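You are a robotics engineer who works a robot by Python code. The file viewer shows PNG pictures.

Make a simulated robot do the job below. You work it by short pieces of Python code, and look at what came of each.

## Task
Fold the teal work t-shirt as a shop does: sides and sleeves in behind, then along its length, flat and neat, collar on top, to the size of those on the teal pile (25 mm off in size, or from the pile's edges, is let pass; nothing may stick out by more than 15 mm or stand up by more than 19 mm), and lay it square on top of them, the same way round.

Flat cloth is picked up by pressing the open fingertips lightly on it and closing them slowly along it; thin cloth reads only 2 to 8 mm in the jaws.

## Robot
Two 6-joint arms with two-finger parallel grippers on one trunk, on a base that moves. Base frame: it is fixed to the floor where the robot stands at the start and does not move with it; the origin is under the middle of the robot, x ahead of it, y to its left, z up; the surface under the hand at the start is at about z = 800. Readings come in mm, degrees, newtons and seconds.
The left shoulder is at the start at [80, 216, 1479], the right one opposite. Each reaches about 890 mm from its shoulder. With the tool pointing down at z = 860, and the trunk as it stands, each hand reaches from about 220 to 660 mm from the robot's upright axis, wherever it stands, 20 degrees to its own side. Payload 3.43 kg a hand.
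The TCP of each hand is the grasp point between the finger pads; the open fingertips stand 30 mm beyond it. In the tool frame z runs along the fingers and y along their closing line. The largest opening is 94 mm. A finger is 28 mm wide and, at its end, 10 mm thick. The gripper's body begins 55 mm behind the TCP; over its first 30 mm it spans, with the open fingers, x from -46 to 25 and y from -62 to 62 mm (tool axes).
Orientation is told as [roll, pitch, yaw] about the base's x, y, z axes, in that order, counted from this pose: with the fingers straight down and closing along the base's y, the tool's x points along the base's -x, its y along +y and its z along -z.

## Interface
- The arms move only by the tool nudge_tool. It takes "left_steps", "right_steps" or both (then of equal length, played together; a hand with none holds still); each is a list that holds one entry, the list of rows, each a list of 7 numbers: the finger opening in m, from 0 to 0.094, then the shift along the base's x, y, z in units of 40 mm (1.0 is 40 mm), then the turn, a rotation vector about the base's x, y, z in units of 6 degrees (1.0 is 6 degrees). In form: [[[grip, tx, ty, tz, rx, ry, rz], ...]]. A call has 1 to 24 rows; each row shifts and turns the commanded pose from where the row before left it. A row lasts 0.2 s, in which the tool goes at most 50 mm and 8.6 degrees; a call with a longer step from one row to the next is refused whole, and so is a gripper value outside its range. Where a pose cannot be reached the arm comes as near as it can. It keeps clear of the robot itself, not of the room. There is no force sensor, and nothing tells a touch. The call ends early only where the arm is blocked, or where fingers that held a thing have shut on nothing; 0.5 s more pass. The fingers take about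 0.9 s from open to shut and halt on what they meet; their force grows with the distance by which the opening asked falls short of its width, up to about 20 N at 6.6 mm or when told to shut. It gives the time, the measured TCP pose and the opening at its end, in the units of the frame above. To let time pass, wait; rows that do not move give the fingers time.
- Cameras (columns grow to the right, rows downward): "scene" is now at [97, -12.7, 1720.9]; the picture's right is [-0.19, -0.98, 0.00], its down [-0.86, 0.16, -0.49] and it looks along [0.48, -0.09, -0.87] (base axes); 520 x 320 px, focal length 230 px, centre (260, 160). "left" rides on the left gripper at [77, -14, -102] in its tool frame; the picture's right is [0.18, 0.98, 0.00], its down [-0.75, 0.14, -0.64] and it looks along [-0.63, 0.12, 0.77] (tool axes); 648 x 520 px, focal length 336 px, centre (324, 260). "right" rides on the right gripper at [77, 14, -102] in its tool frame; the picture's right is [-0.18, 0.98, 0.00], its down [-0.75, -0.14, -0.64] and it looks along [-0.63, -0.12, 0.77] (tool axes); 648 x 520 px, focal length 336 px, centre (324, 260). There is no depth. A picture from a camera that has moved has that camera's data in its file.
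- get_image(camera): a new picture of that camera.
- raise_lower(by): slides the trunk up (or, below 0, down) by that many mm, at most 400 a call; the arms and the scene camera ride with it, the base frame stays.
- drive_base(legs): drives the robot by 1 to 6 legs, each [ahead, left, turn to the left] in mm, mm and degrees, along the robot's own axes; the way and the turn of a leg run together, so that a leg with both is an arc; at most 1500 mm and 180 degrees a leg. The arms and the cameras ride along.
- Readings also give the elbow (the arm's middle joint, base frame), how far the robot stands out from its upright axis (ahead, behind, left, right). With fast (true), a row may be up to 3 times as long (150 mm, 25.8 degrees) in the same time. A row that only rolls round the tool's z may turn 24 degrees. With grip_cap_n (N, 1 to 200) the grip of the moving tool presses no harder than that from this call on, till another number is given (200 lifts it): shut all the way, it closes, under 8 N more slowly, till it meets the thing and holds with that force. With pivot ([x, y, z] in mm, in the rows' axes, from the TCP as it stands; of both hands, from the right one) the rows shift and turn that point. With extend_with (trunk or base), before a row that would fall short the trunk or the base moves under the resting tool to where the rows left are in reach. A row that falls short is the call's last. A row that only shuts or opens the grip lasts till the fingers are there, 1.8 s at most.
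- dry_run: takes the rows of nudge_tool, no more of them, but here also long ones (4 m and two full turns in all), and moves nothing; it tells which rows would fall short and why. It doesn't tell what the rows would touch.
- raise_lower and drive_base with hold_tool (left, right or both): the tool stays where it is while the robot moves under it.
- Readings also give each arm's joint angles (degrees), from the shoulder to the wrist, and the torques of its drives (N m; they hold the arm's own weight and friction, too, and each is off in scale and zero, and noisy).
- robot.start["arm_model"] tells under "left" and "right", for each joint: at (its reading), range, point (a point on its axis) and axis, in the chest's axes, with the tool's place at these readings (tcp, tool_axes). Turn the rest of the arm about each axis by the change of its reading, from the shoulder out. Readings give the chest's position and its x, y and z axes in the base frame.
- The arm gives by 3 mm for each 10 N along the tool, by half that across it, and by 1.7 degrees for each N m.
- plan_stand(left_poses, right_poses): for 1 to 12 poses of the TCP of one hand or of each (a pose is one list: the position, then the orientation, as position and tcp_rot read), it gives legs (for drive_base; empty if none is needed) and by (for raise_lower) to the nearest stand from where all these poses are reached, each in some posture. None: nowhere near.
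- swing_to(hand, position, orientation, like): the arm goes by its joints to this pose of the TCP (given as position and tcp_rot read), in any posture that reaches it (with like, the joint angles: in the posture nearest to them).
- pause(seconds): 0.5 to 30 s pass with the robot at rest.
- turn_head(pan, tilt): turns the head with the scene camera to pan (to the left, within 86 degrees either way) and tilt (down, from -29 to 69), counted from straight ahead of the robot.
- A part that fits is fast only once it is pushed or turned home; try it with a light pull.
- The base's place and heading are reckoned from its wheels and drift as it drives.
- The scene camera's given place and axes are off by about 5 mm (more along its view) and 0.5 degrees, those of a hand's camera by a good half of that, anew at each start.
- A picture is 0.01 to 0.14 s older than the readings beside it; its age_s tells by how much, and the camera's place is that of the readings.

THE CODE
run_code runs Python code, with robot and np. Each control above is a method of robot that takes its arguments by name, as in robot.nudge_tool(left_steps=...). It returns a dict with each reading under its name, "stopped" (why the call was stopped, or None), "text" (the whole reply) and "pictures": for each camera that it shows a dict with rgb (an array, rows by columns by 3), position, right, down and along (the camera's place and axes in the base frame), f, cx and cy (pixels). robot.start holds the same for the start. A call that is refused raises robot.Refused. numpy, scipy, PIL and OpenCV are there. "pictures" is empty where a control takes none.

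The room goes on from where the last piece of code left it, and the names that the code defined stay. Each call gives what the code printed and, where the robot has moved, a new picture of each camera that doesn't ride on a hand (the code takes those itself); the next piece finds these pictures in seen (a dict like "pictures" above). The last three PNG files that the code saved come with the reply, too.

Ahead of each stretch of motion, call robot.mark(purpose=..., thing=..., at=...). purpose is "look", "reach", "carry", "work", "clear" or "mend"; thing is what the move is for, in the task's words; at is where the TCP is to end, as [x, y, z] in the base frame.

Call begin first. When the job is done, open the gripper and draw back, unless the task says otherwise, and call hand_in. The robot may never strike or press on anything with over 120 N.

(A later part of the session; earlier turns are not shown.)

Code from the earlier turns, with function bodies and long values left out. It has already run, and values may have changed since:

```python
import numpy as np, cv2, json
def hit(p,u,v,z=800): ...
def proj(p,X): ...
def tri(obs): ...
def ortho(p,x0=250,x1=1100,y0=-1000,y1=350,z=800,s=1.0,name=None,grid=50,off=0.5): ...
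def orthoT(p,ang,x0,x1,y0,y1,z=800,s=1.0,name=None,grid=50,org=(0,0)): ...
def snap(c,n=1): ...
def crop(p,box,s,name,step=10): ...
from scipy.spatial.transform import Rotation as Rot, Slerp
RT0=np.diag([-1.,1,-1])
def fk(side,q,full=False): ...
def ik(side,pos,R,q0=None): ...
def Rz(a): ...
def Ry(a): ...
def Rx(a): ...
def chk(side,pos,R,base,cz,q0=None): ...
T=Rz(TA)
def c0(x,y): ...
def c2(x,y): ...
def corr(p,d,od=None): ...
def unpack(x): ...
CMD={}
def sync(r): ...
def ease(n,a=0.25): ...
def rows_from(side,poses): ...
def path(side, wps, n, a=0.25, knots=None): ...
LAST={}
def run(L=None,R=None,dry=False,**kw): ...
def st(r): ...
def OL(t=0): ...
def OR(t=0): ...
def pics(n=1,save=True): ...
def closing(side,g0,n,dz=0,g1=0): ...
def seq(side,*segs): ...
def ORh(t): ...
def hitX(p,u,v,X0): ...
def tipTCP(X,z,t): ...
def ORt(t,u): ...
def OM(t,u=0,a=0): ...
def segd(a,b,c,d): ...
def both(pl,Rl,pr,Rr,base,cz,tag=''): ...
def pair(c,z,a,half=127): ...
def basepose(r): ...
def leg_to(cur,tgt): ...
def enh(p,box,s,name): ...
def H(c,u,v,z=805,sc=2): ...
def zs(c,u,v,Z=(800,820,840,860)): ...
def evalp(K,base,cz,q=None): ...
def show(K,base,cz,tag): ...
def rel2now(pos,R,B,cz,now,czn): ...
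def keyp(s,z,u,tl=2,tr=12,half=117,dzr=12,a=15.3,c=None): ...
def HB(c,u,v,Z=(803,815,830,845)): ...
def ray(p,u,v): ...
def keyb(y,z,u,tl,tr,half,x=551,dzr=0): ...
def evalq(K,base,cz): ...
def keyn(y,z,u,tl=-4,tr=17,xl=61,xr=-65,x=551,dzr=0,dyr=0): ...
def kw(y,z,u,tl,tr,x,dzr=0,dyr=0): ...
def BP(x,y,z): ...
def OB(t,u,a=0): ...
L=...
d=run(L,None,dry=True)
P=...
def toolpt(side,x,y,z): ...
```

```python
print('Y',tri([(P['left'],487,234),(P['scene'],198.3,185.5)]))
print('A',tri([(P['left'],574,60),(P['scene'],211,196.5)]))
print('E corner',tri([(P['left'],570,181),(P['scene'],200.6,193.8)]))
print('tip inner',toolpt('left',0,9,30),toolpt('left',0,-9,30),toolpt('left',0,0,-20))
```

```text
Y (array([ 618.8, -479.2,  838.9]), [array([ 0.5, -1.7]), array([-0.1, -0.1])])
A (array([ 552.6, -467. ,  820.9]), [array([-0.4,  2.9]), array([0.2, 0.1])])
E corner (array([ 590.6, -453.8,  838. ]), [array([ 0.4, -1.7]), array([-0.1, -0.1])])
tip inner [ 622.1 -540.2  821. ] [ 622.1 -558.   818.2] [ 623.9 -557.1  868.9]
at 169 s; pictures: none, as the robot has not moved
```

```python
def tcp_from_tip(x,y,z,t,u,g,which):
    # TCP (base) so that the pad edge of the inner (+1) or outer (-1) fingertip is at x,y,z
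    Rm=T@OB(t,u);return T.T@(np.array([x,y,z],float)-Rm@np.array([0,which*g/2,30.]))
def tips(side):
    g=LAST['r'][side+'_opening'];return toolpt(side,0,g/2,30).round(),toolpt(side,0,-g/2,30).round()
print(tips('right'),tips('left'))
robot.mark(purpose='mend',thing='teal work t-shirt: hold the fold nearer its middle (near hand)',at=[491,-590,860])
R=seq('right',([(tcp_from_tip(451,-609,820,11,16,68,-1),OB(11,16),68)],3,0),([(tcp_from_tip(452,-610,820,11,22,68,-1),OB(11,22),68)],2,0),([(tcp_from_tip(500,-610,818,16,28,68,-1),OB(16,28),68)],7))
print([x[0].round() for x in R])
d=run(None,R,dry=True)
if 'every row' in d['text']:
    r=run(None,R)
    P=pics(2,True);print(tips('right'))
    enh(P['scene'],(160,120,290,250),8,'s.png')
```

```text
(array([ 451., -572.,  827.]), array([ 451., -580.,  826.])) (array([ 622., -545.,  820.]), array([ 622., -553.,  819.]))
[array([ 445., -581.,  856.]), array([ 445., -583.,  857.]), array([ 445., -584.,  858.]), array([ 446., -587.,  859.]), array([ 446., -590.,  860.]), array([ 449., -590.,  860.]), array([ 456., -590.,  860.]), array([ 465., -591.,  860.]), array([ 473., -592.,  860.]), array([ 482., -593.,  860.]), array([ 489., -593.,  859.]), array([ 492., -594.,  859.])]
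every row is in reach
left [ 747.4 -370.1  849.1] err [0.1 0.9 0.1] rot err [0.2 0.  0.1] open 8.6 tq [-0.53, 14.03, -1.11, 4.18, -0.16, -0.27, -0.04]
right [ 632.  -442.7  860.2] err [1.1 0.  0.8] rot err [0.1 0.3 0.1] open 68.4 tq [1.03, 15.61, 0.5, 7.52, 0.67, -0.23, 0.0]
t 171.6 chest [ 216.9 -125.2 1440. ]
(array([ 501., -550.,  851.]), array([ 501., -610.,  819.]))
at 172 s; pictures: scene, l.png, r.png, s.png
```

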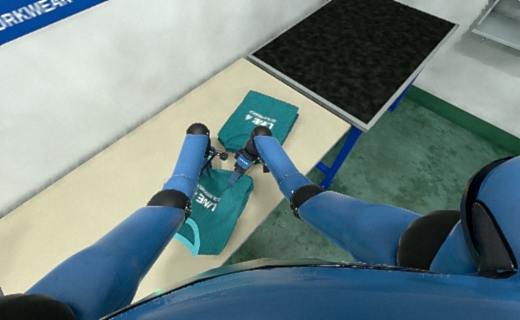

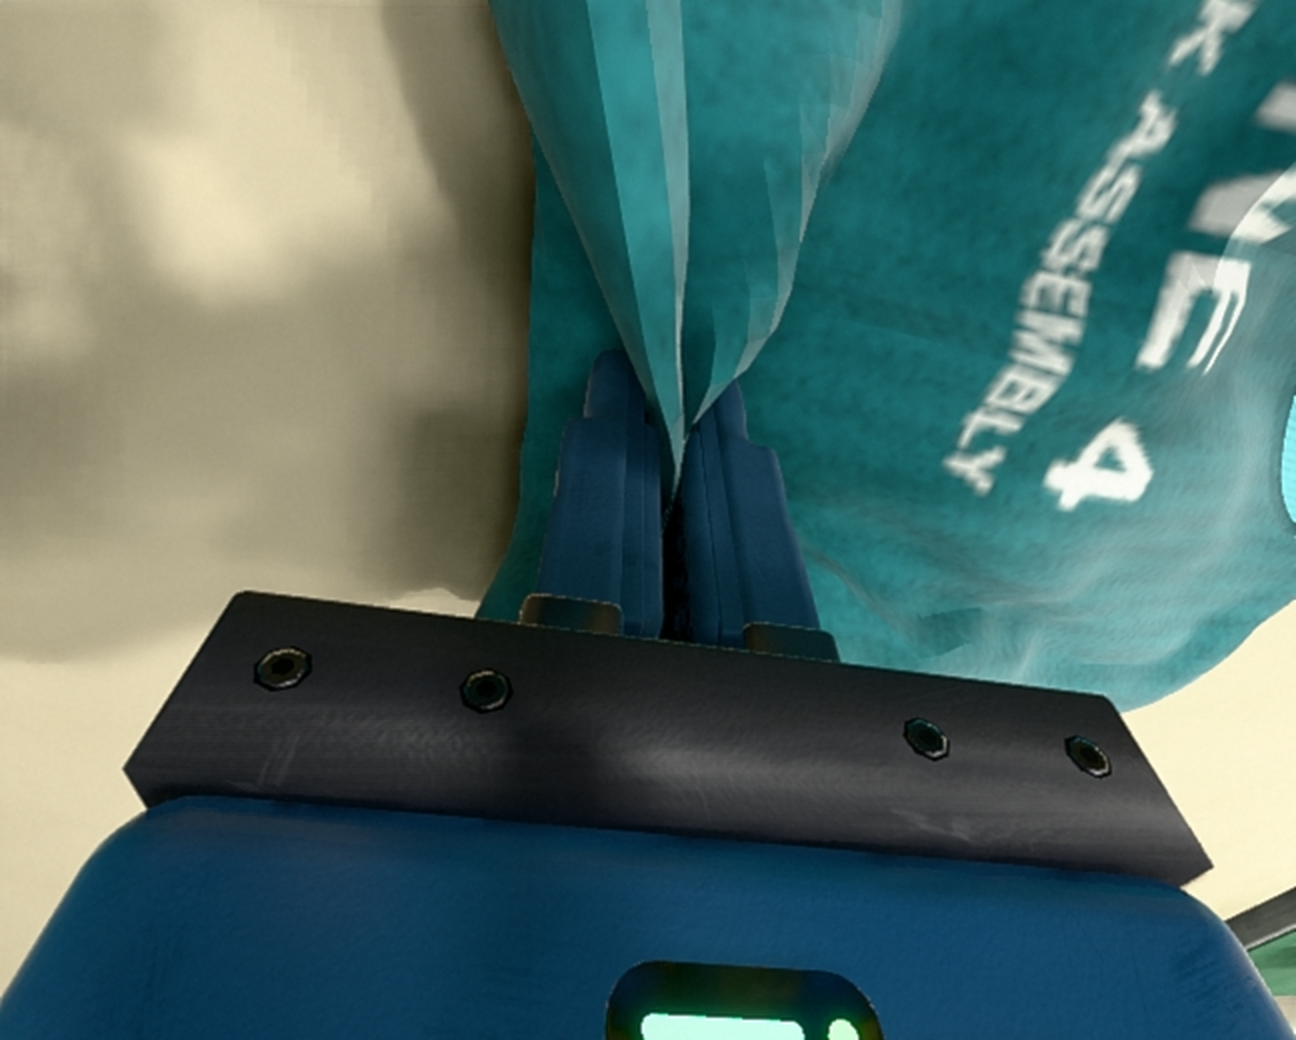

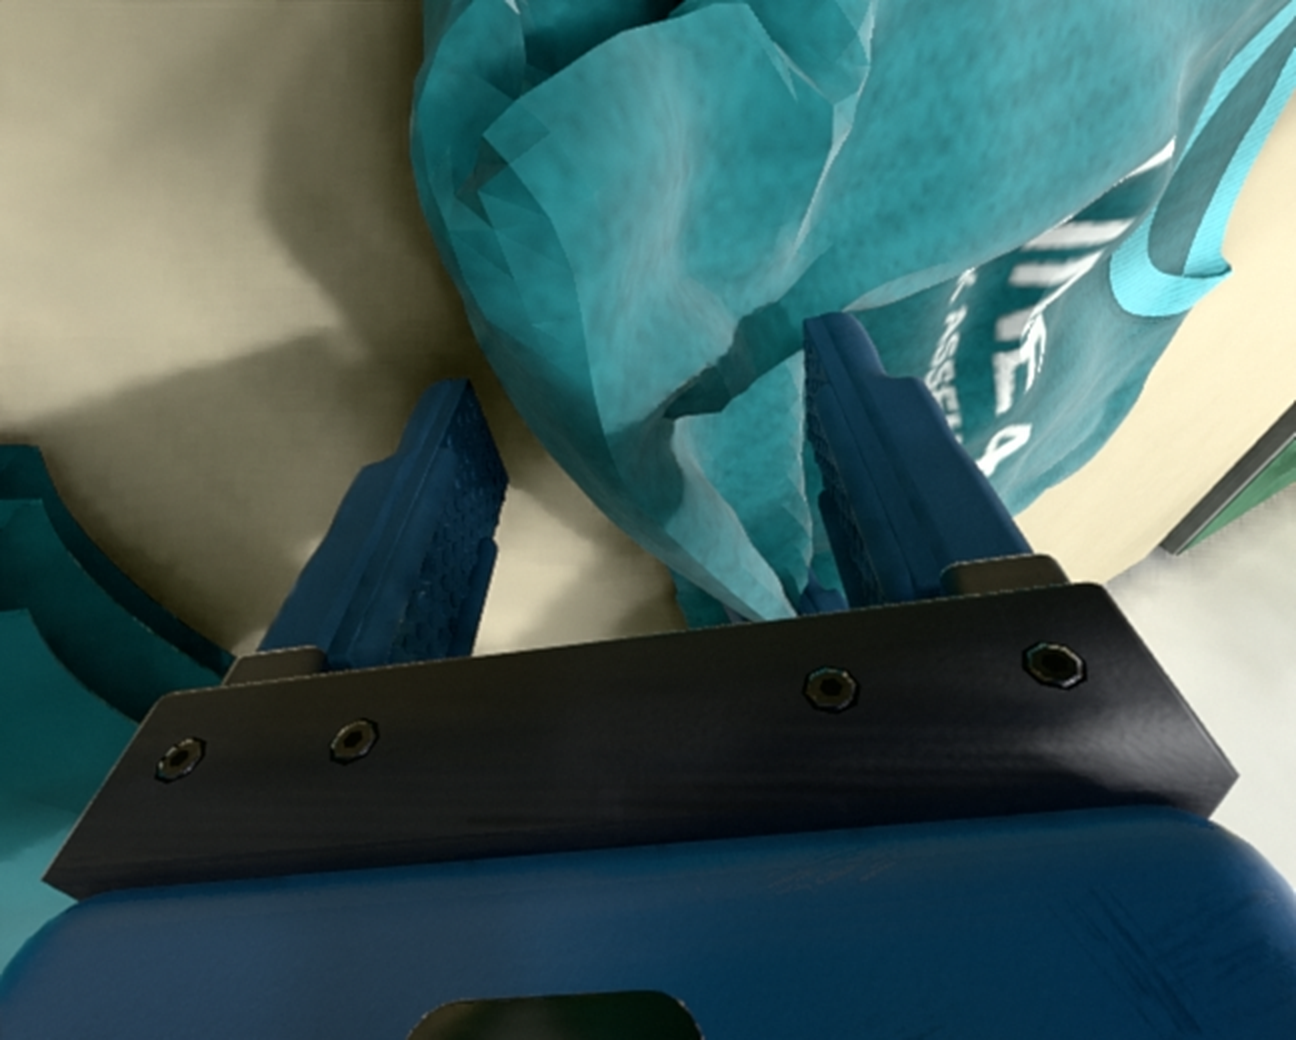

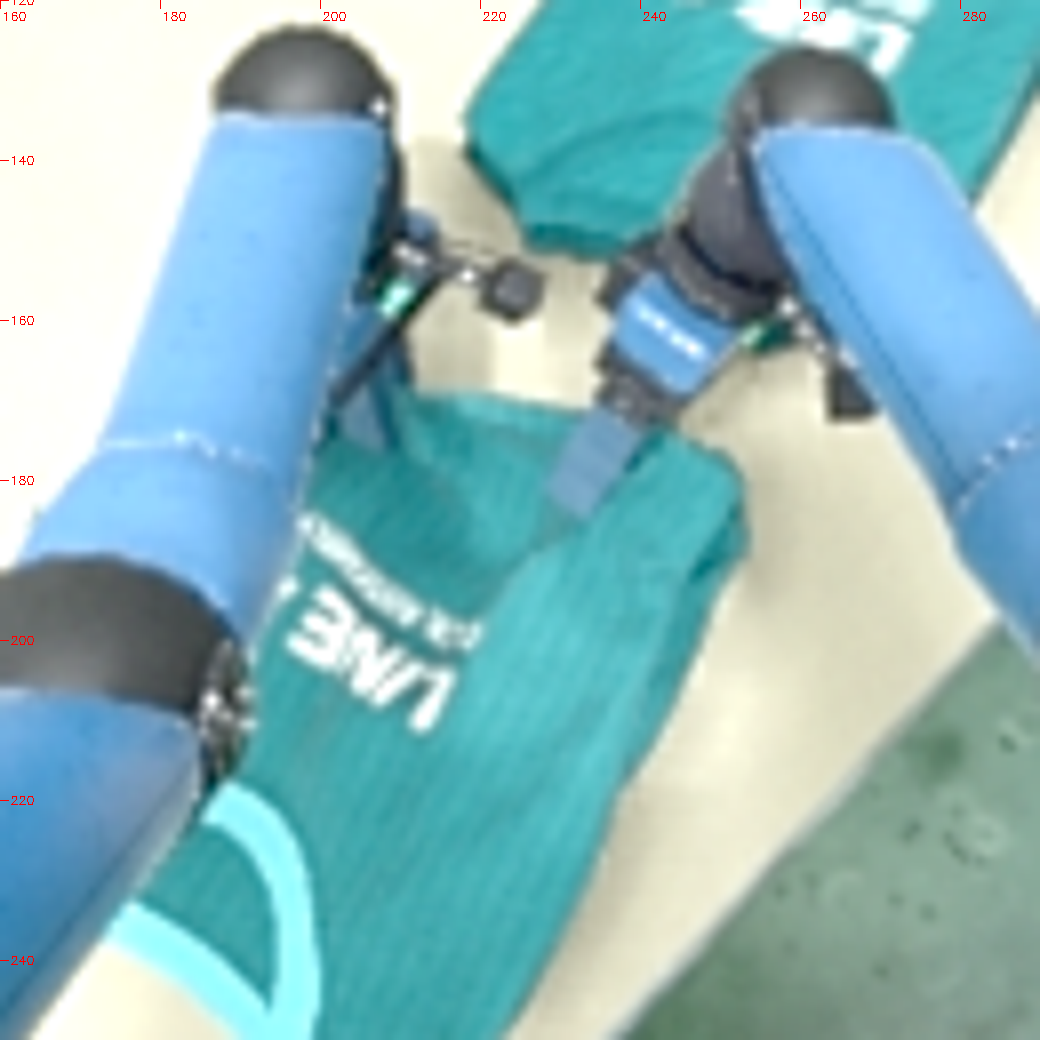

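```python
enh(P['right'],(180,0,520,330),3,'a.png')
print(P['right']['position'])
for nm,(u,v) in dict(sil1=(207,80),sil2=(235,165),sil3=(270,225),sil4=(325,275),crest1=(243,68),crest2=(287,130),crest3=(305,225),ear=(372,3),K=(484,142)).items():
    print(nm,HB('right',u,v,(815,830,845,860)))
for nm,(u,v) in dict(r1=(225,169.5),r2=(246,175),r3=(252,179),r4=(253.5,187),P=(219.5,198.5)).items():
    print(nm,HB('scene',u,v,(815,830,845,860)))
print('K',tri([(P['right'],483,143),(P['left'],590,15)]))
```

```text
[ 394.4 -617.6  933.7]
sil1 [[445.0, -602.0, 815.0], [438.0, -604.0, 830.0], [432.0, -606.0, 845.0], [426.0, -608.0, 860.0]]
sil2 [[477.0, -606.0, 815.0], [467.0, -608.0, 830.0], [456.0, -609.0, 845.0], [446.0, -611.0, 860.0]]
sil3 [[517.0, -604.0, 815.0], [502.0, -606.0, 830.0], [486.0, -608.0, 845.0], [471.0, -609.0, 860.0]]
sil4 [[585.0, -586.0, 815.0], [561.0, -590.0, 830.0], [537.0, -594.0, 845.0], [512.0, -598.0, 860.0]]
crest1 [[446.0, -589.0, 815.0], [440.0, -593.0, 830.0], [433.0, -596.0, 845.0], [426.0, -600.0, 860.0]]
crest2 [[474.0, -581.0, 815.0], [464.0, -586.0, 830.0], [454.0, -590.0, 845.0], [444.0, -595.0, 860.0]]
crest3 [[530.0, -587.0, 815.0], [513.0, -591.0, 830.0], [496.0, -595.0, 845.0], [479.0, -599.0, 860.0]]
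ear [[445.0, -536.0, 815.0], [439.0, -547.0, 830.0], [432.0, -557.0, 845.0], [426.0, -567.0, 860.0]]
K [[549.0, -456.0, 815.0], [529.0, -476.0, 830.0], [510.0, -497.0, 845.0], [490.0, -517.0, 860.0]]
r1 [[569.0, -599.0, 815.0], [563.0, -593.0, 830.0], [557.0, -587.0, 845.0], [551.0, -581.0, 860.0]]
r2 [[476.0, -616.0, 815.0], [472.0, -610.0, 830.0], [467.0, -604.0, 845.0], [463.0, -598.0, 860.0]]
r3 [[445.0, -611.0, 815.0], [441.0, -605.0, 830.0], [437.0, -599.0, 845.0], [433.0, -593.0, 860.0]]
r4 [[422.0, -582.0, 815.0], [419.0, -576.0, 830.0], [415.0, -571.0, 845.0], [412.0, -565.0, 860.0]]
P [[521.0, -476.0, 815.0], [516.0, -473.0, 830.0], [511.0, -469.0, 845.0], [506.0, -465.0, 860.0]]
K (array([ 538.2, -470. ,  822.4]), [array([-3.9,  0.8]), array([ 7.5, -0.4])])
at 172 s; pictures: a.png
```

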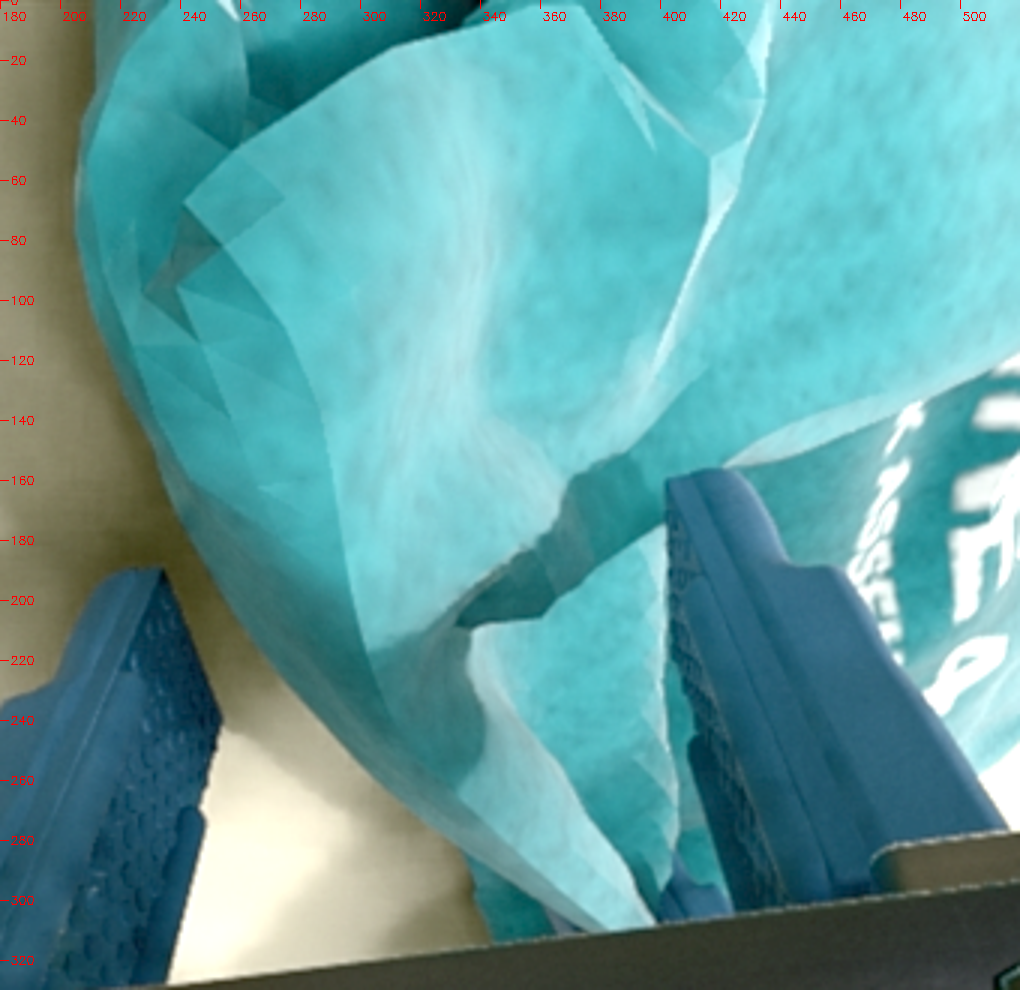

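```python
def gp(x,y,z,t,u,g,which=1,cmd=None): return (tcp_from_tip(x,y,z,t,u,g,which),OB(t,u),g if cmd is None else cmd)
R=seq('right',([gp(500,-565,856,16,35,62)],3,0),([gp(500,-565,845,16,35,62)],2,0),
      ([gp(500,-565,831,16,34,38,1,34)],4,0),([gp(500,-565,828,16,30,9,1,4)],5,0),([gp(500,-565,828.5,16,30,9,1,0)],1,0),([gp(500,-565,829,16,30,9,1,0)],2,0))
for p,Rm,g in R: print((p+Rm@np.array([0,g/2,30])).round(),(p+Rm@np.array([0,-g/2,30])).round(),round(min((p+Rm@np.array([sx,-g/2-10,30]))[2] for sx in (-14,14)),1),round(g))
d=run(None,R,dry=True)
if 'every row' in d['text']:
    r=run(None,R)
    P=pics(2,True);print(tips('right'))
    enh(P['scene'],(160,120,290,250),8,'s.png')
```

```text
[ 500. -555.  852.] [ 500. -612.  819.] 810.3 66
[ 500. -560.  854.] [ 500. -614.  819.] 810.8 64
[ 500. -565.  856.] [ 500. -616.  820.] 811.5 62
[ 500. -565.  850.] [ 500. -616.  815.] 806.0 62
[ 500. -565.  845.] [ 500. -616.  809.] 800.5 62
[ 500. -565.  841.] [ 500. -611.  810.] 801.0 55
[ 500. -566.  837.] [ 500. -605.  810.] 801.4 48
[ 500. -566.  834.] [ 500. -600.  811.] 801.7 41
[ 500. -567.  830.] [ 500. -595.  811.] 802.1 34
[ 500. -567.  829.] [ 500. -590.  814.] 805.1 28
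[ 500. -567.  828.] [ 500. -585.  817.] 808.0 22
[ 500. -567.  828.] [ 500. -580.  819.] 810.9 16
[ 500. -567.  827.] [ 500. -576.  822.] 813.7 10
[ 500. -567.  827.] [ 500. -571.  825.] 816.4 4
[ 500. -569.  826.] [ 500. -569.  826.] 817.9 0
[ 500. -569.  826.] [ 500. -569.  826.] 818.2 0
[ 500. -569.  827.] [ 500. -569.  827.] 818.4 0
every row is in reach
left [ 747.4 -370.   849.1] err [0.1 0.9 0.1] rot err [0.2 0.  0.1] open 8.6 tq [-0.77, 13.81, -0.64, 3.7, -0.12, -0.34, -0.04]
right [ 628.6 -433.4  851.7] err [ 0.4 -0.5 -0. ] rot err [0.  0.  0.2] open 8.2 tq [0.52, 16.63, 0.38, 6.9, 0.71, -0.19, 0.01]
t 175.4 chest [ 216.7 -125.2 1440. ]
(array([ 500., -566.,  829.]), array([ 500., -573.,  825.]))
at 175 s; pictures: scene, l.png, r.png, s.png
```

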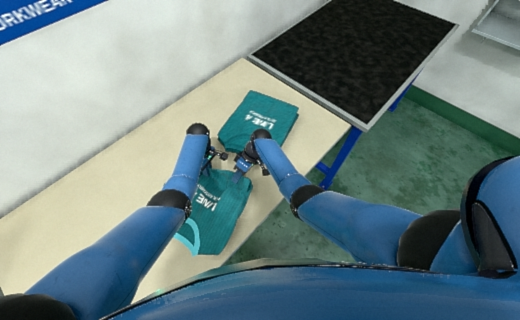

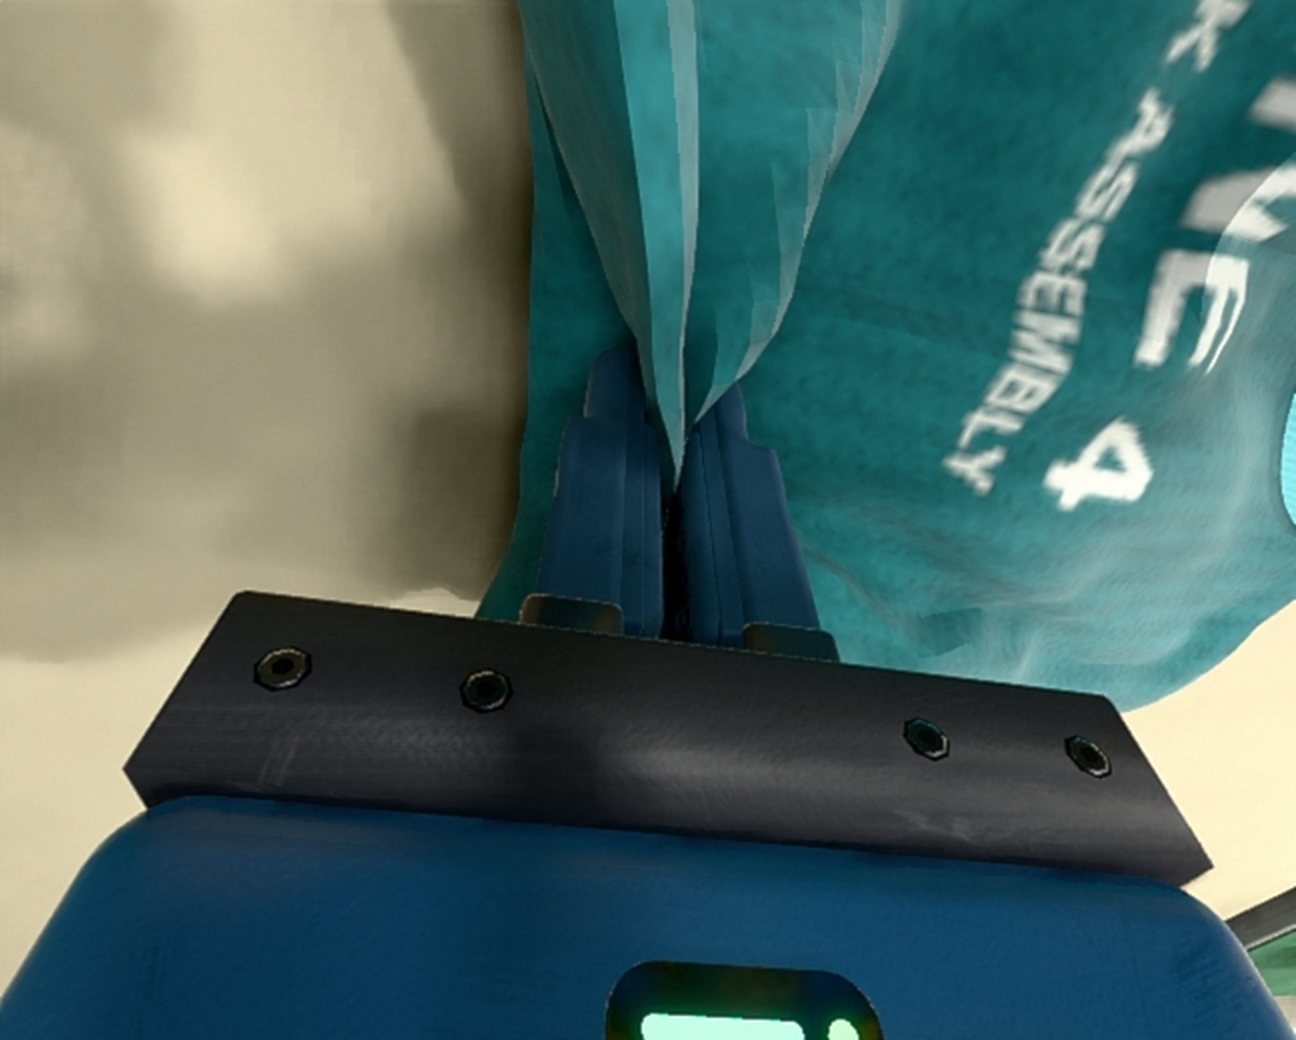

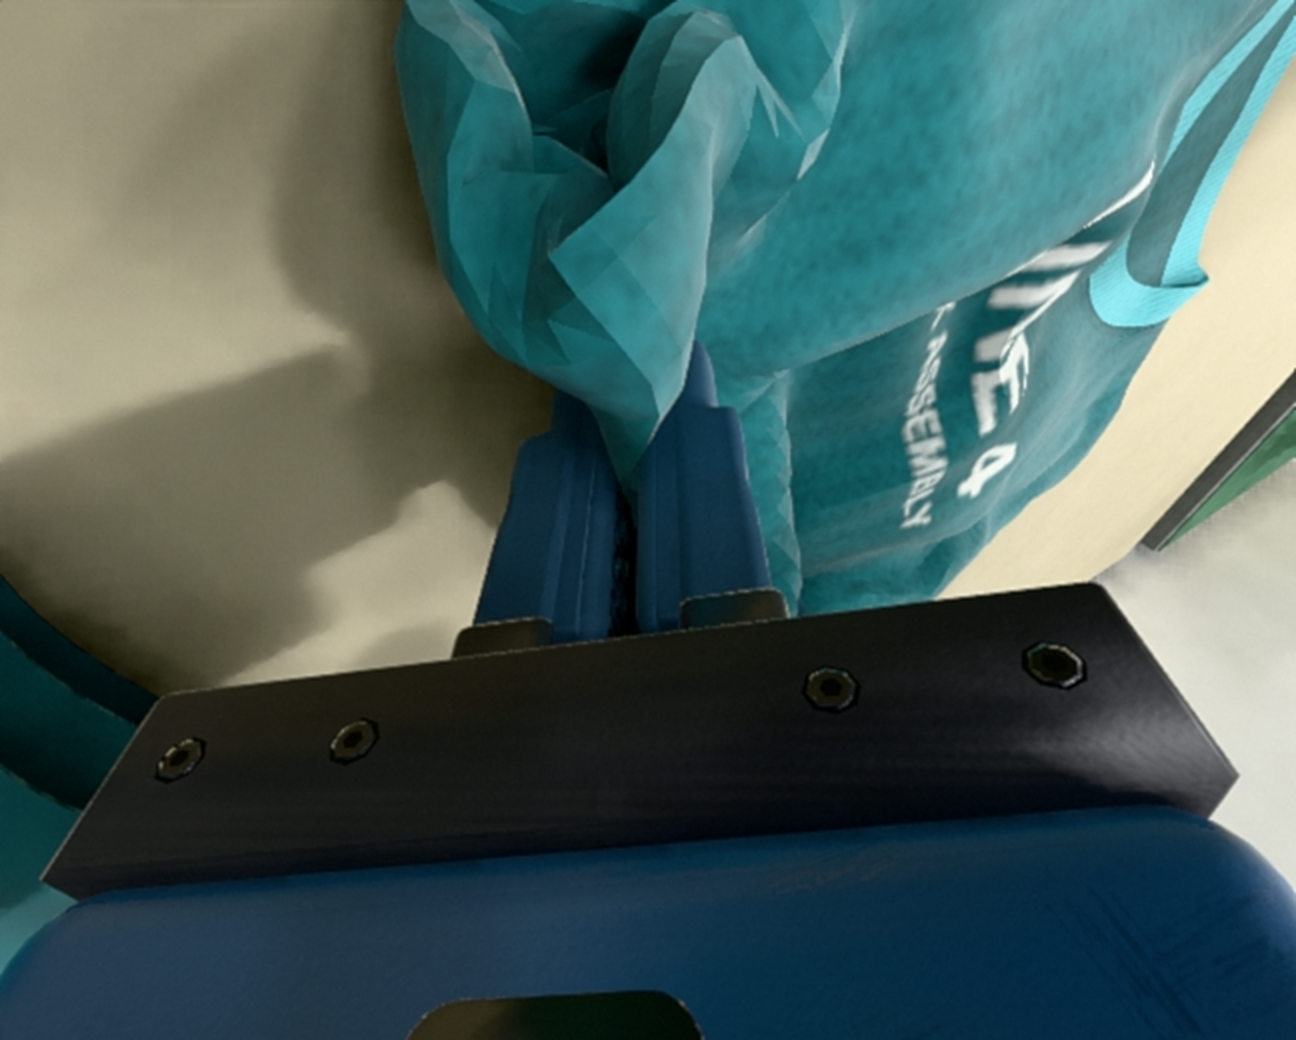

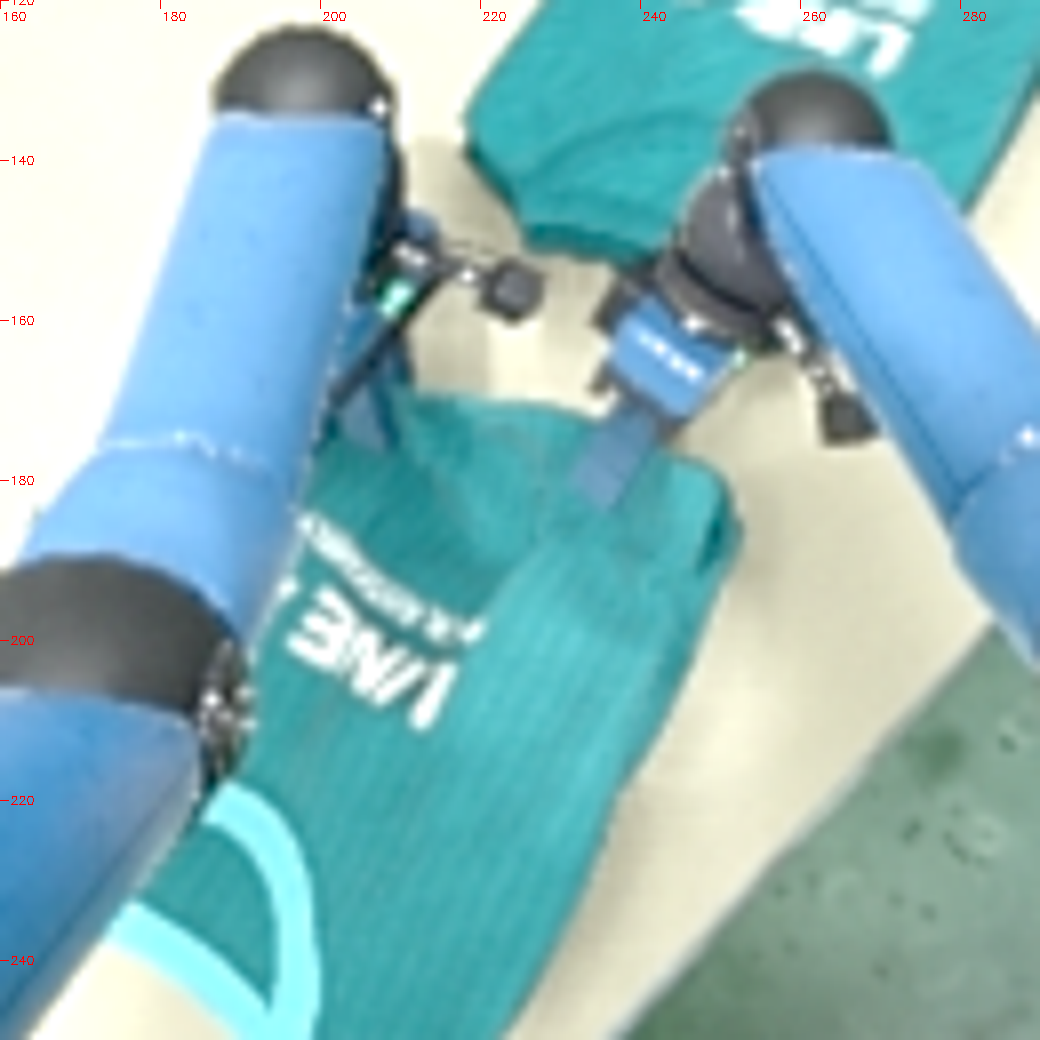

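```python
b=basepose(LAST['r'])
for cz in (1400,1380,1360):
    K=(tcp_from_tip(622,-572,830,0,35,40,1),OB(0,35),T.T@CMD['right'][0],T.T@CMD['right'][1])
    e=evalq(K,b,cz);print(cz,round(e[0],1),round(e[1],1),round(e[2]),e[3].round(),e[4].round())
    K=(tcp_from_tip(622,-560,856,0,35,68,1),OB(0,35),T.T@CMD['right'][0],T.T@CMD['right'][1])
    e=evalq(K,b,cz);print(cz,round(e[0],1),round(e[1],1),round(e[2]),e[3].round(),e[4].round())
```

```text
1400 51.5 0.0 152 [-17.  53.   0.  12. -11. -88.  71.] [-14.  23.   0.  63.  33. -92. -35.]
1400 44.9 0.0 156 [-17.  54.   0.  12. -11. -91.  71.] [-14.  23.   0.  63.  33. -92. -35.]
1380 44.5 0.0 153 [-17.  55.   0.  12. -11. -91.  71.] [-14.  22.   0.  68.  33. -95. -33.]
1380 38.1 0.0 157 [-17.  56.   0.  12. -11. -94.  71.] [-14.  22.   0.  68.  33. -95. -33.]
1360 37.7 0.0 154 [-17.  56.   0.  12. -11. -94.  71.] [-14.  22.   0.  72.  34. -98. -31.]
1360 31.6 0.0 158 [-17.  57.   0.  12. -12. -96.  71.] [-14.  22.   0.  72.  34. -98. -31.]
at 175 s; pictures: none, as the robot has not moved
```

```python
for X in (240,270,300):
  for Y in (-170,-200,-230):
    for h in (-36,-43,-50):
        bb=(X,Y,h)
        e=evalq((tcp_from_tip(622,-578,828,0,35,45,1),OB(0,35),T.T@CMD['right'][0],T.T@CMD['right'][1]),bb,1440)
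        if max(e[:2])>0.5: continue
        e0=evalq((T.T@CMD['left'][0],T.T@CMD['left'][1],T.T@CMD['right'][0],T.T@CMD['right'][1]),bb,1440)
        e3=evalq(keyn(-590,1165,-28,0,16,61,-71,562),bb,1505)
        print(*bb,'scoop elb',int(e[3][3]),'gap',round(e[2]),round(e0[2]),'now err',round(e0[0]),round(e0[1]),'top',round(e3[0]),round(e3[1]),int(e3[3][5]),int(e3[4][5]),round(e3[2]))
```

```text
240 -230 -50 scoop elb 34 gap 152 188 now err 0 0 top 0 0 -112 -104 145
270 -200 -50 scoop elb 30 gap 161 188 now err 0 0 top 0 0 -111 -105 156
270 -230 -43 scoop elb 27 gap 160 188 now err 0 0 top 0 0 -111 -109 154
270 -230 -50 scoop elb 44 gap 153 188 now err 0 0 top 0 0 -112 -107 150
300 -170 -50 scoop elb 21 gap 169 188 now err 0 0 top 0 0 -109 -106 165
300 -200 -43 scoop elb 15 gap 170 188 now err 0 0 top 0 0 -110 -109 163
300 -200 -50 scoop elb 41 gap 161 188 now err 0 0 top 0 0 -111 -107 161
300 -230 -43 scoop elb 39 gap 159 188 now err 0 0 top 0 0 -111 -110 158
300 -230 -50 scoop elb 51 gap 155 188 now err 0 0 top 0 0 -112 -108 155
at 175 s; pictures: none, as the robot has not moved
```

```python
robot.mark(purpose='mend',thing='teal work t-shirt: take the fold with the far hand at the same length as the near hand',at=[622,-600,862])
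cur=basepose(LAST['r']);lg=leg_to(cur,(285,-225,-46));print(cur,lg)
r=robot.drive_base(legs=[lg],hold_tool='both');LAST['r']=r
print(r['stopped'],basepose(r))
sync(r)
for s in CMD: CMD[s][2]=0.
st(r);print(tips('left'),tips('right'))
if not r['stopped']:
    L=seq('left',([gp(622,-548,826,-1,14,40,1,44)],3,0),([gp(622,-553,846,0,26,66,1,70),gp(622,-558,858,0,34,70,1,70)],6))
    for p,Rm,g in L: print((p+Rm@np.array([0,g/2,30])).round(),(p+Rm@np.array([0,-g/2,30])).round(),round(min((p+Rm@np.array([sx,-g/2-10,30]))[2] for sx in (-14,14)),1),round(g))
    d=run(L,None,dry=True)
    if 'every row' in d['text']:
        r=run(L,None)
        P=pics(2,True);print(tips('left'))
        enh(P['scene'],(140,130,290,280),7,'s.png')
```

```text
[ 219.1 -127.5  -37.3] [114.13901758469521, -29.091422509432988, -8.700000000000003]
None [ 283.2 -222.   -46. ]
left [ 748.2 -369.6  849.4] err [0. 0. 0.] rot err [0. 0. 0.] open 8.5 tq [-1.12, 8.05, -1.44, 4.65, -0.23, -0.17, -0.04]
right [ 629.2 -431.8  852.4] err [0. 0. 0.] rot err [0. 0. 0.] open 8.2 tq [0.4, 13.35, 0.25, 7.61, 0.73, -0.09, 0.03]
t 178.5 chest [ 284.  -220.9 1440.1]
(array([ 623., -545.,  820.]), array([ 623., -553.,  819.])) (array([ 501., -565.,  829.]), array([ 501., -572.,  825.]))
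[ 623. -548.  822.] [ 623. -562.  819.] 816.6 15
[ 622. -547.  824.] [ 622. -576.  818.] 815.1 29
[ 622. -546.  826.] [ 622. -589.  816.] 813.2 44
[ 622. -547.  828.] [ 622. -592.  816.] 813.0 47
[ 622. -548.  833.] [ 622. -600.  816.] 812.5 54
[ 622. -550.  840.] [ 622. -607.  816.] 812.2 62
[ 622. -551.  847.] [ 622. -614.  816.] 811.8 70
[ 622. -556.  855.] [ 622. -616.  818.] 812.7 70
[ 622. -558.  858.] [ 622. -616.  819.] 813.3 70
every row is in reach
left [ 759.1 -417.9  863.4] err [-0.2  0.4  0.1] rot err [ 0.2 -0.2  0. ] open 70.2 tq [-0.8, 12.47, -0.7, 3.44, -0.47, -1.09, -0.07]
right [ 629.3 -432.2  852.4] err [ 0.1 -0.4  0. ] rot err [0. 0. 0.] open 8.2 tq [0.59, 12.95, 0.46, 7.29, 0.74, -0.05, 0.01]
t 180.8 chest [ 284.  -221.4 1440. ]
(array([ 622., -558.,  858.]), array([ 622., -616.,  819.]))
at 181 s; pictures: scene, l.png, r.png, s.png
```

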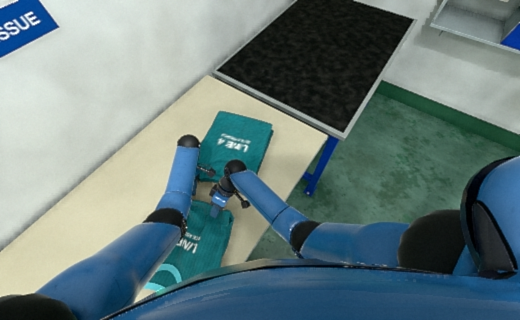

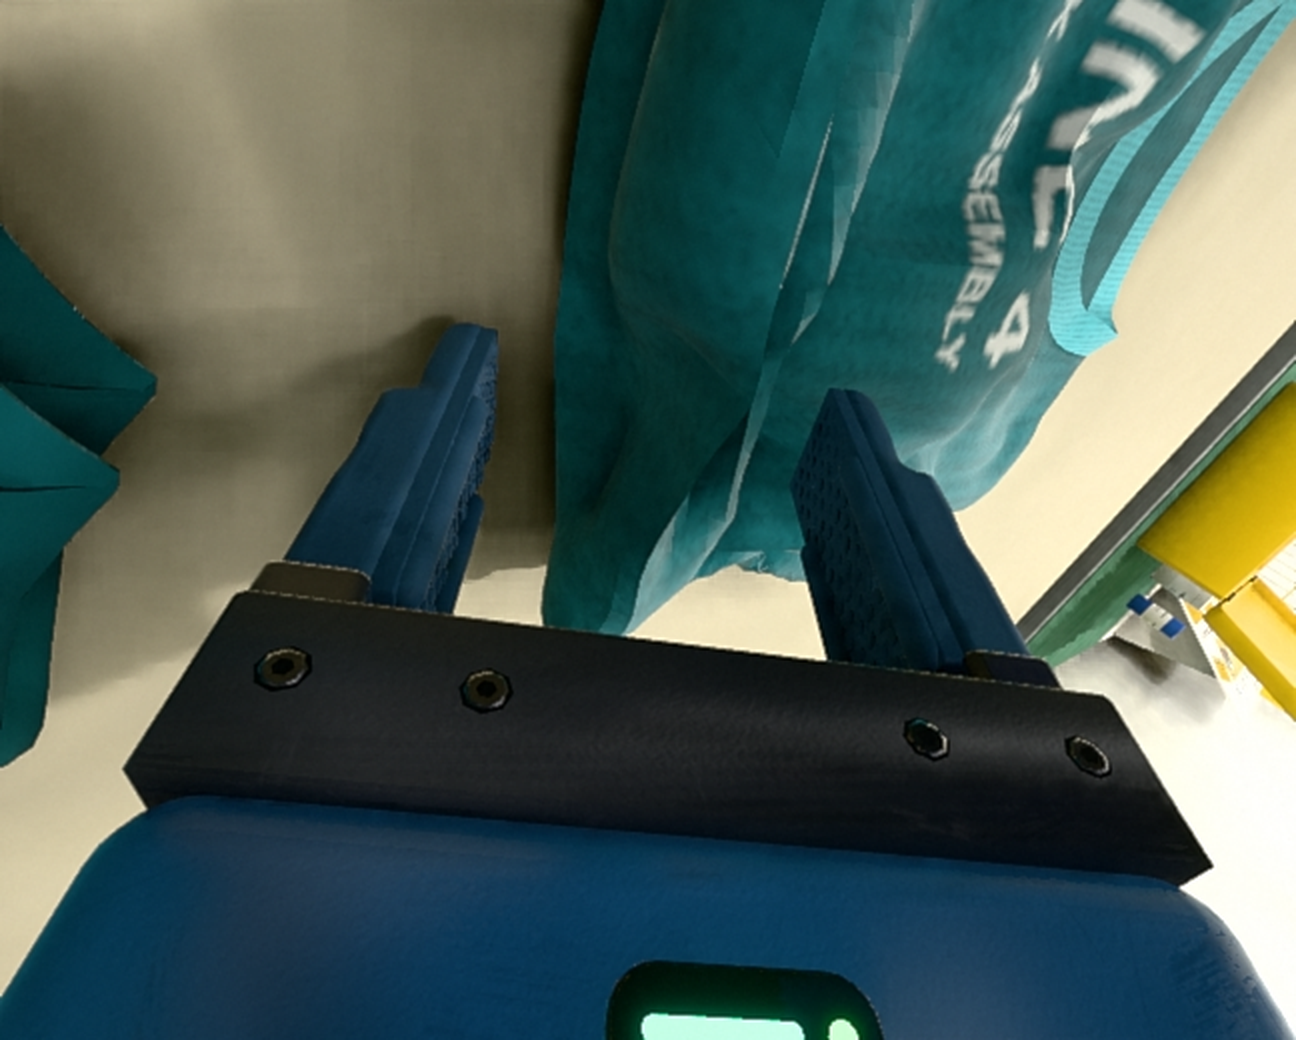

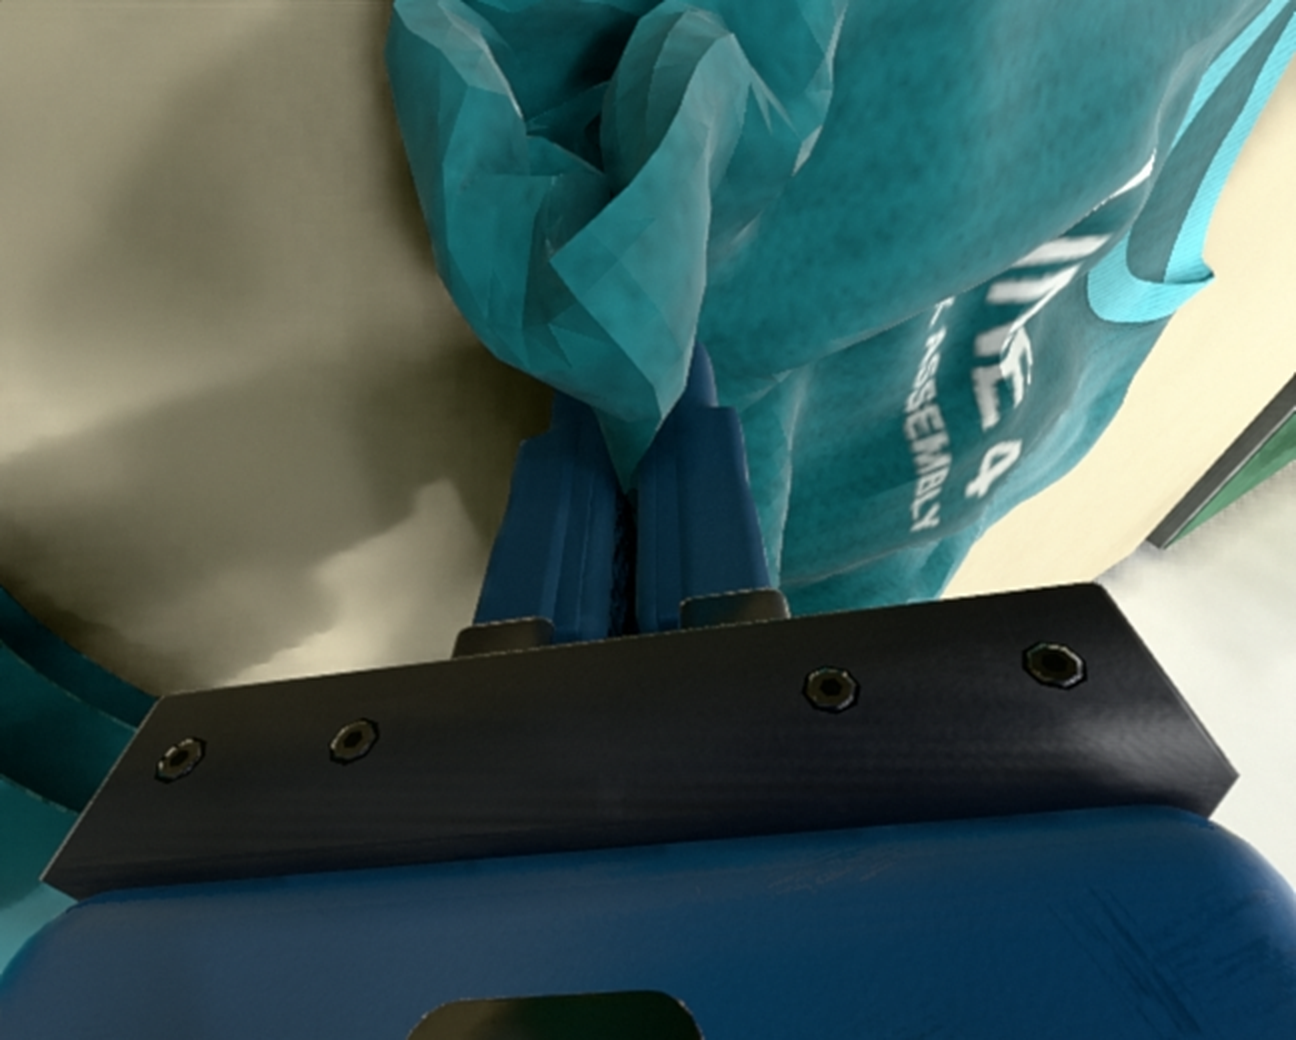

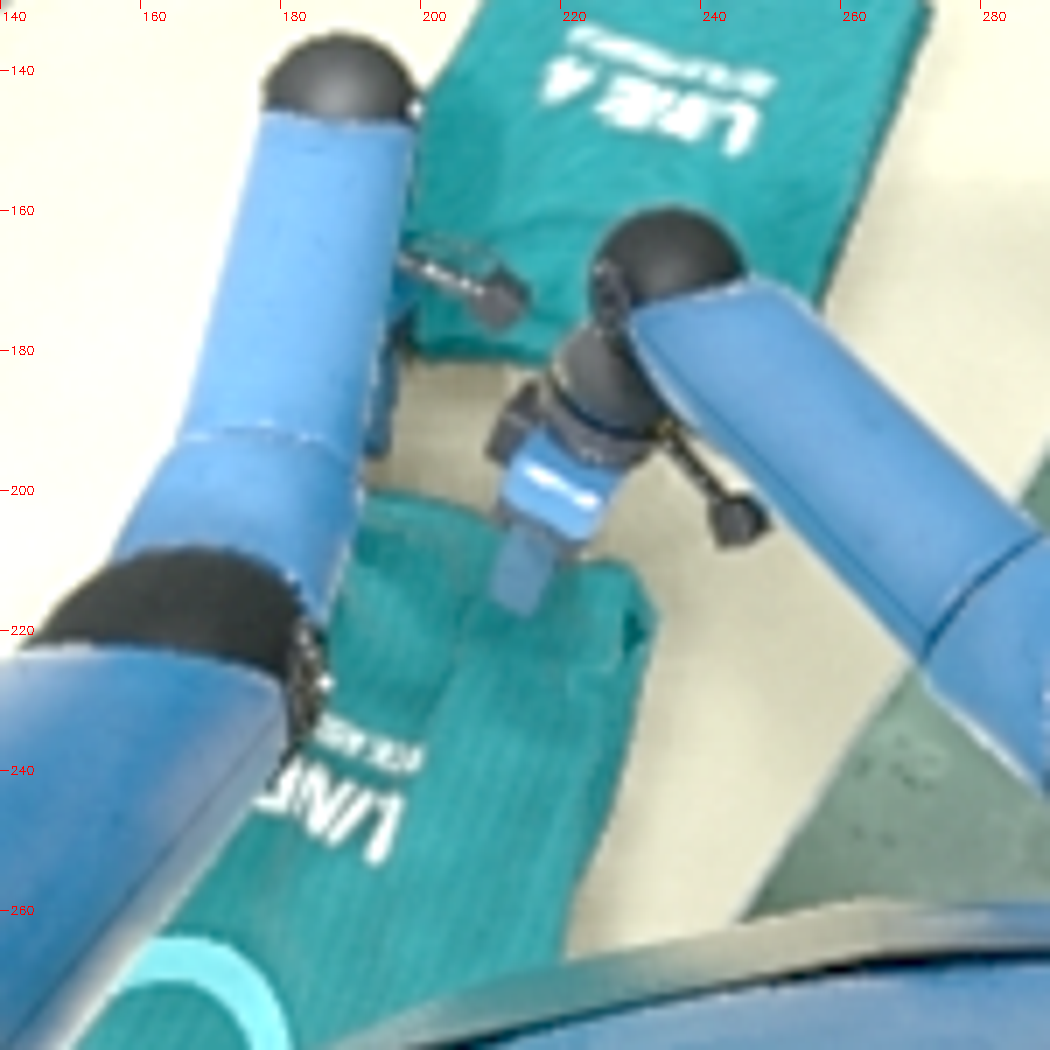

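```python
enh(P['left'],(220,0,560,330),3,'a.png')
print(P['left']['position'])
def atx(c,u,v,x):
    p=P[c];d=ray(p,u,v);o=np.array(p['position']);return (o+d*(x-o[0])/d[0]).round()
for nm,(u,v) in dict(foot1=(278,170),foot2=(277,220),foot3=(273,295),sh1=(305,135),sh2=(315,200),crest1=(392,143),crest2=(375,220),crest3=(365,255),crest4=(318,310)).items():
    print(nm,HB('left',u,v,(806,820,835,850,865)))
print('Y',tri([(P['left'],474,177),(P['right'],462,260)]))
print('4',tri([(P['left'],497,181),(P['right'],488,246)]))
```

```text
[ 546.1 -673.4  937.7]
foot1 [[621.0, -594.0, 806.0], [613.0, -602.0, 820.0], [605.0, -612.0, 835.0], [596.0, -621.0, 850.0], [588.0, -630.0, 865.0]]
foot2 [[651.0, -591.0, 806.0], [640.0, -600.0, 820.0], [628.0, -609.0, 835.0], [616.0, -619.0, 850.0], [604.0, -628.0, 865.0]]
foot3 [[713.0, -587.0, 806.0], [696.0, -596.0, 820.0], [676.0, -606.0, 835.0], [657.0, -616.0, 850.0], [638.0, -626.0, 865.0]]
sh1 [[605.0, -581.0, 806.0], [598.0, -591.0, 820.0], [592.0, -602.0, 835.0], [585.0, -612.0, 850.0], [578.0, -623.0, 865.0]]
sh2 [[643.0, -568.0, 806.0], [633.0, -579.0, 820.0], [622.0, -591.0, 835.0], [610.0, -603.0, 850.0], [599.0, -615.0, 865.0]]
crest1 [[612.0, -519.0, 806.0], [605.0, -536.0, 820.0], [598.0, -553.0, 835.0], [590.0, -571.0, 850.0], [583.0, -588.0, 865.0]]
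crest2 [[669.0, -511.0, 806.0], [656.0, -528.0, 820.0], [642.0, -547.0, 835.0], [628.0, -565.0, 850.0], [614.0, -584.0, 865.0]]
crest3 [[702.0, -508.0, 806.0], [686.0, -526.0, 820.0], [668.0, -545.0, 835.0], [650.0, -564.0, 850.0], [632.0, -582.0, 865.0]]
crest4 [[751.0, -542.0, 806.0], [729.0, -556.0, 820.0], [706.0, -571.0, 835.0], [682.0, -586.0, 850.0], [659.0, -601.0, 865.0]]
Y (array([ 620.6, -478.9,  841.8]), [array([-0.4, -0.2]), array([0.3, 0.1])])
4 (array([ 625.6, -452.2,  843.6]), [array([-1.2, -0.6]), array([1.1, 0.5])])
at 181 s; pictures: a.png
```

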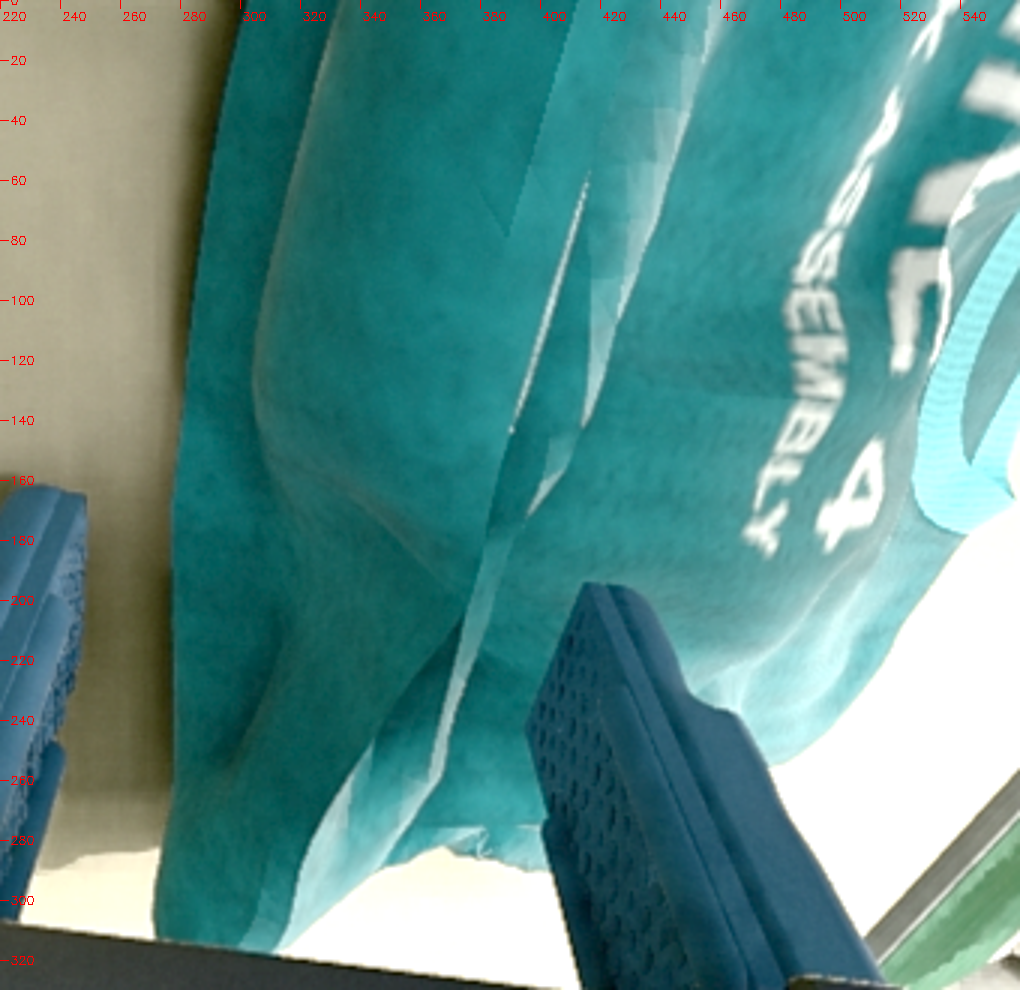

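```python
L=seq('left',([gp(622,-556,843,0,28,70)],3,0),([gp(622,-574,841,0,30,64)],4,0))
for p,Rm,g in L: print((p+Rm@np.array([0,g/2,30])).round(),(p+Rm@np.array([0,-g/2,30])).round(),round(min((p+Rm@np.array([sx,-g/2-10,30]))[2] for sx in (-14,14)),1),round(g),'body',(p+Rm@np.array([0,-62,-55])).round())
d=run(L,None,dry=True)
if 'every row' in d['text']:
    r=run(L,None)
    P=pics(2,True);print(tips('left'))
    enh(P['left'],(220,0,560,330),3,'a.png')
```

```text
[ 622. -557.  853.] [ 622. -617.  816.] 810.6 70 body [ 622. -685.  874.]
[ 622. -557.  848.] [ 622. -617.  813.] 808.0 70 body [ 622. -683.  873.]
[ 622. -556.  843.] [ 622. -618.  810.] 805.4 70 body [ 622. -682.  873.]
[ 622. -561.  843.] [ 622. -621.  810.] 805.1 68 body [ 622. -686.  871.]
[ 622. -565.  842.] [ 622. -624.  810.] 804.7 67 body [ 622. -690.  870.]
[ 622. -570.  842.] [ 622. -627.  809.] 804.3 66 body [ 622. -694.  869.]
[ 622. -574.  841.] [ 622. -629.  809.] 804.0 64 body [ 622. -698.  868.]
every row is in reach
left [ 762.5 -431.1  850.9] err [-0.2 -0.4 -0.1] rot err [ 0.  -0.2  0.1] open 64.2 tq [-1.4, 12.64, -1.11, 3.94, -0.28, -0.82, -0.03]
right [ 629.5 -432.5  852.2] err [ 0.3 -0.7 -0.2] rot err [0. 0. 0.] open 8.2 tq [0.41, 12.99, 0.43, 7.39, 0.74, -0.06, 0.0]
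t 182.5 chest [ 284.3 -221.9 1440. ]
(array([ 622., -574.,  841.]), array([ 622., -630.,  809.]))
at 183 s; pictures: scene, l.png, r.png, a.png
```

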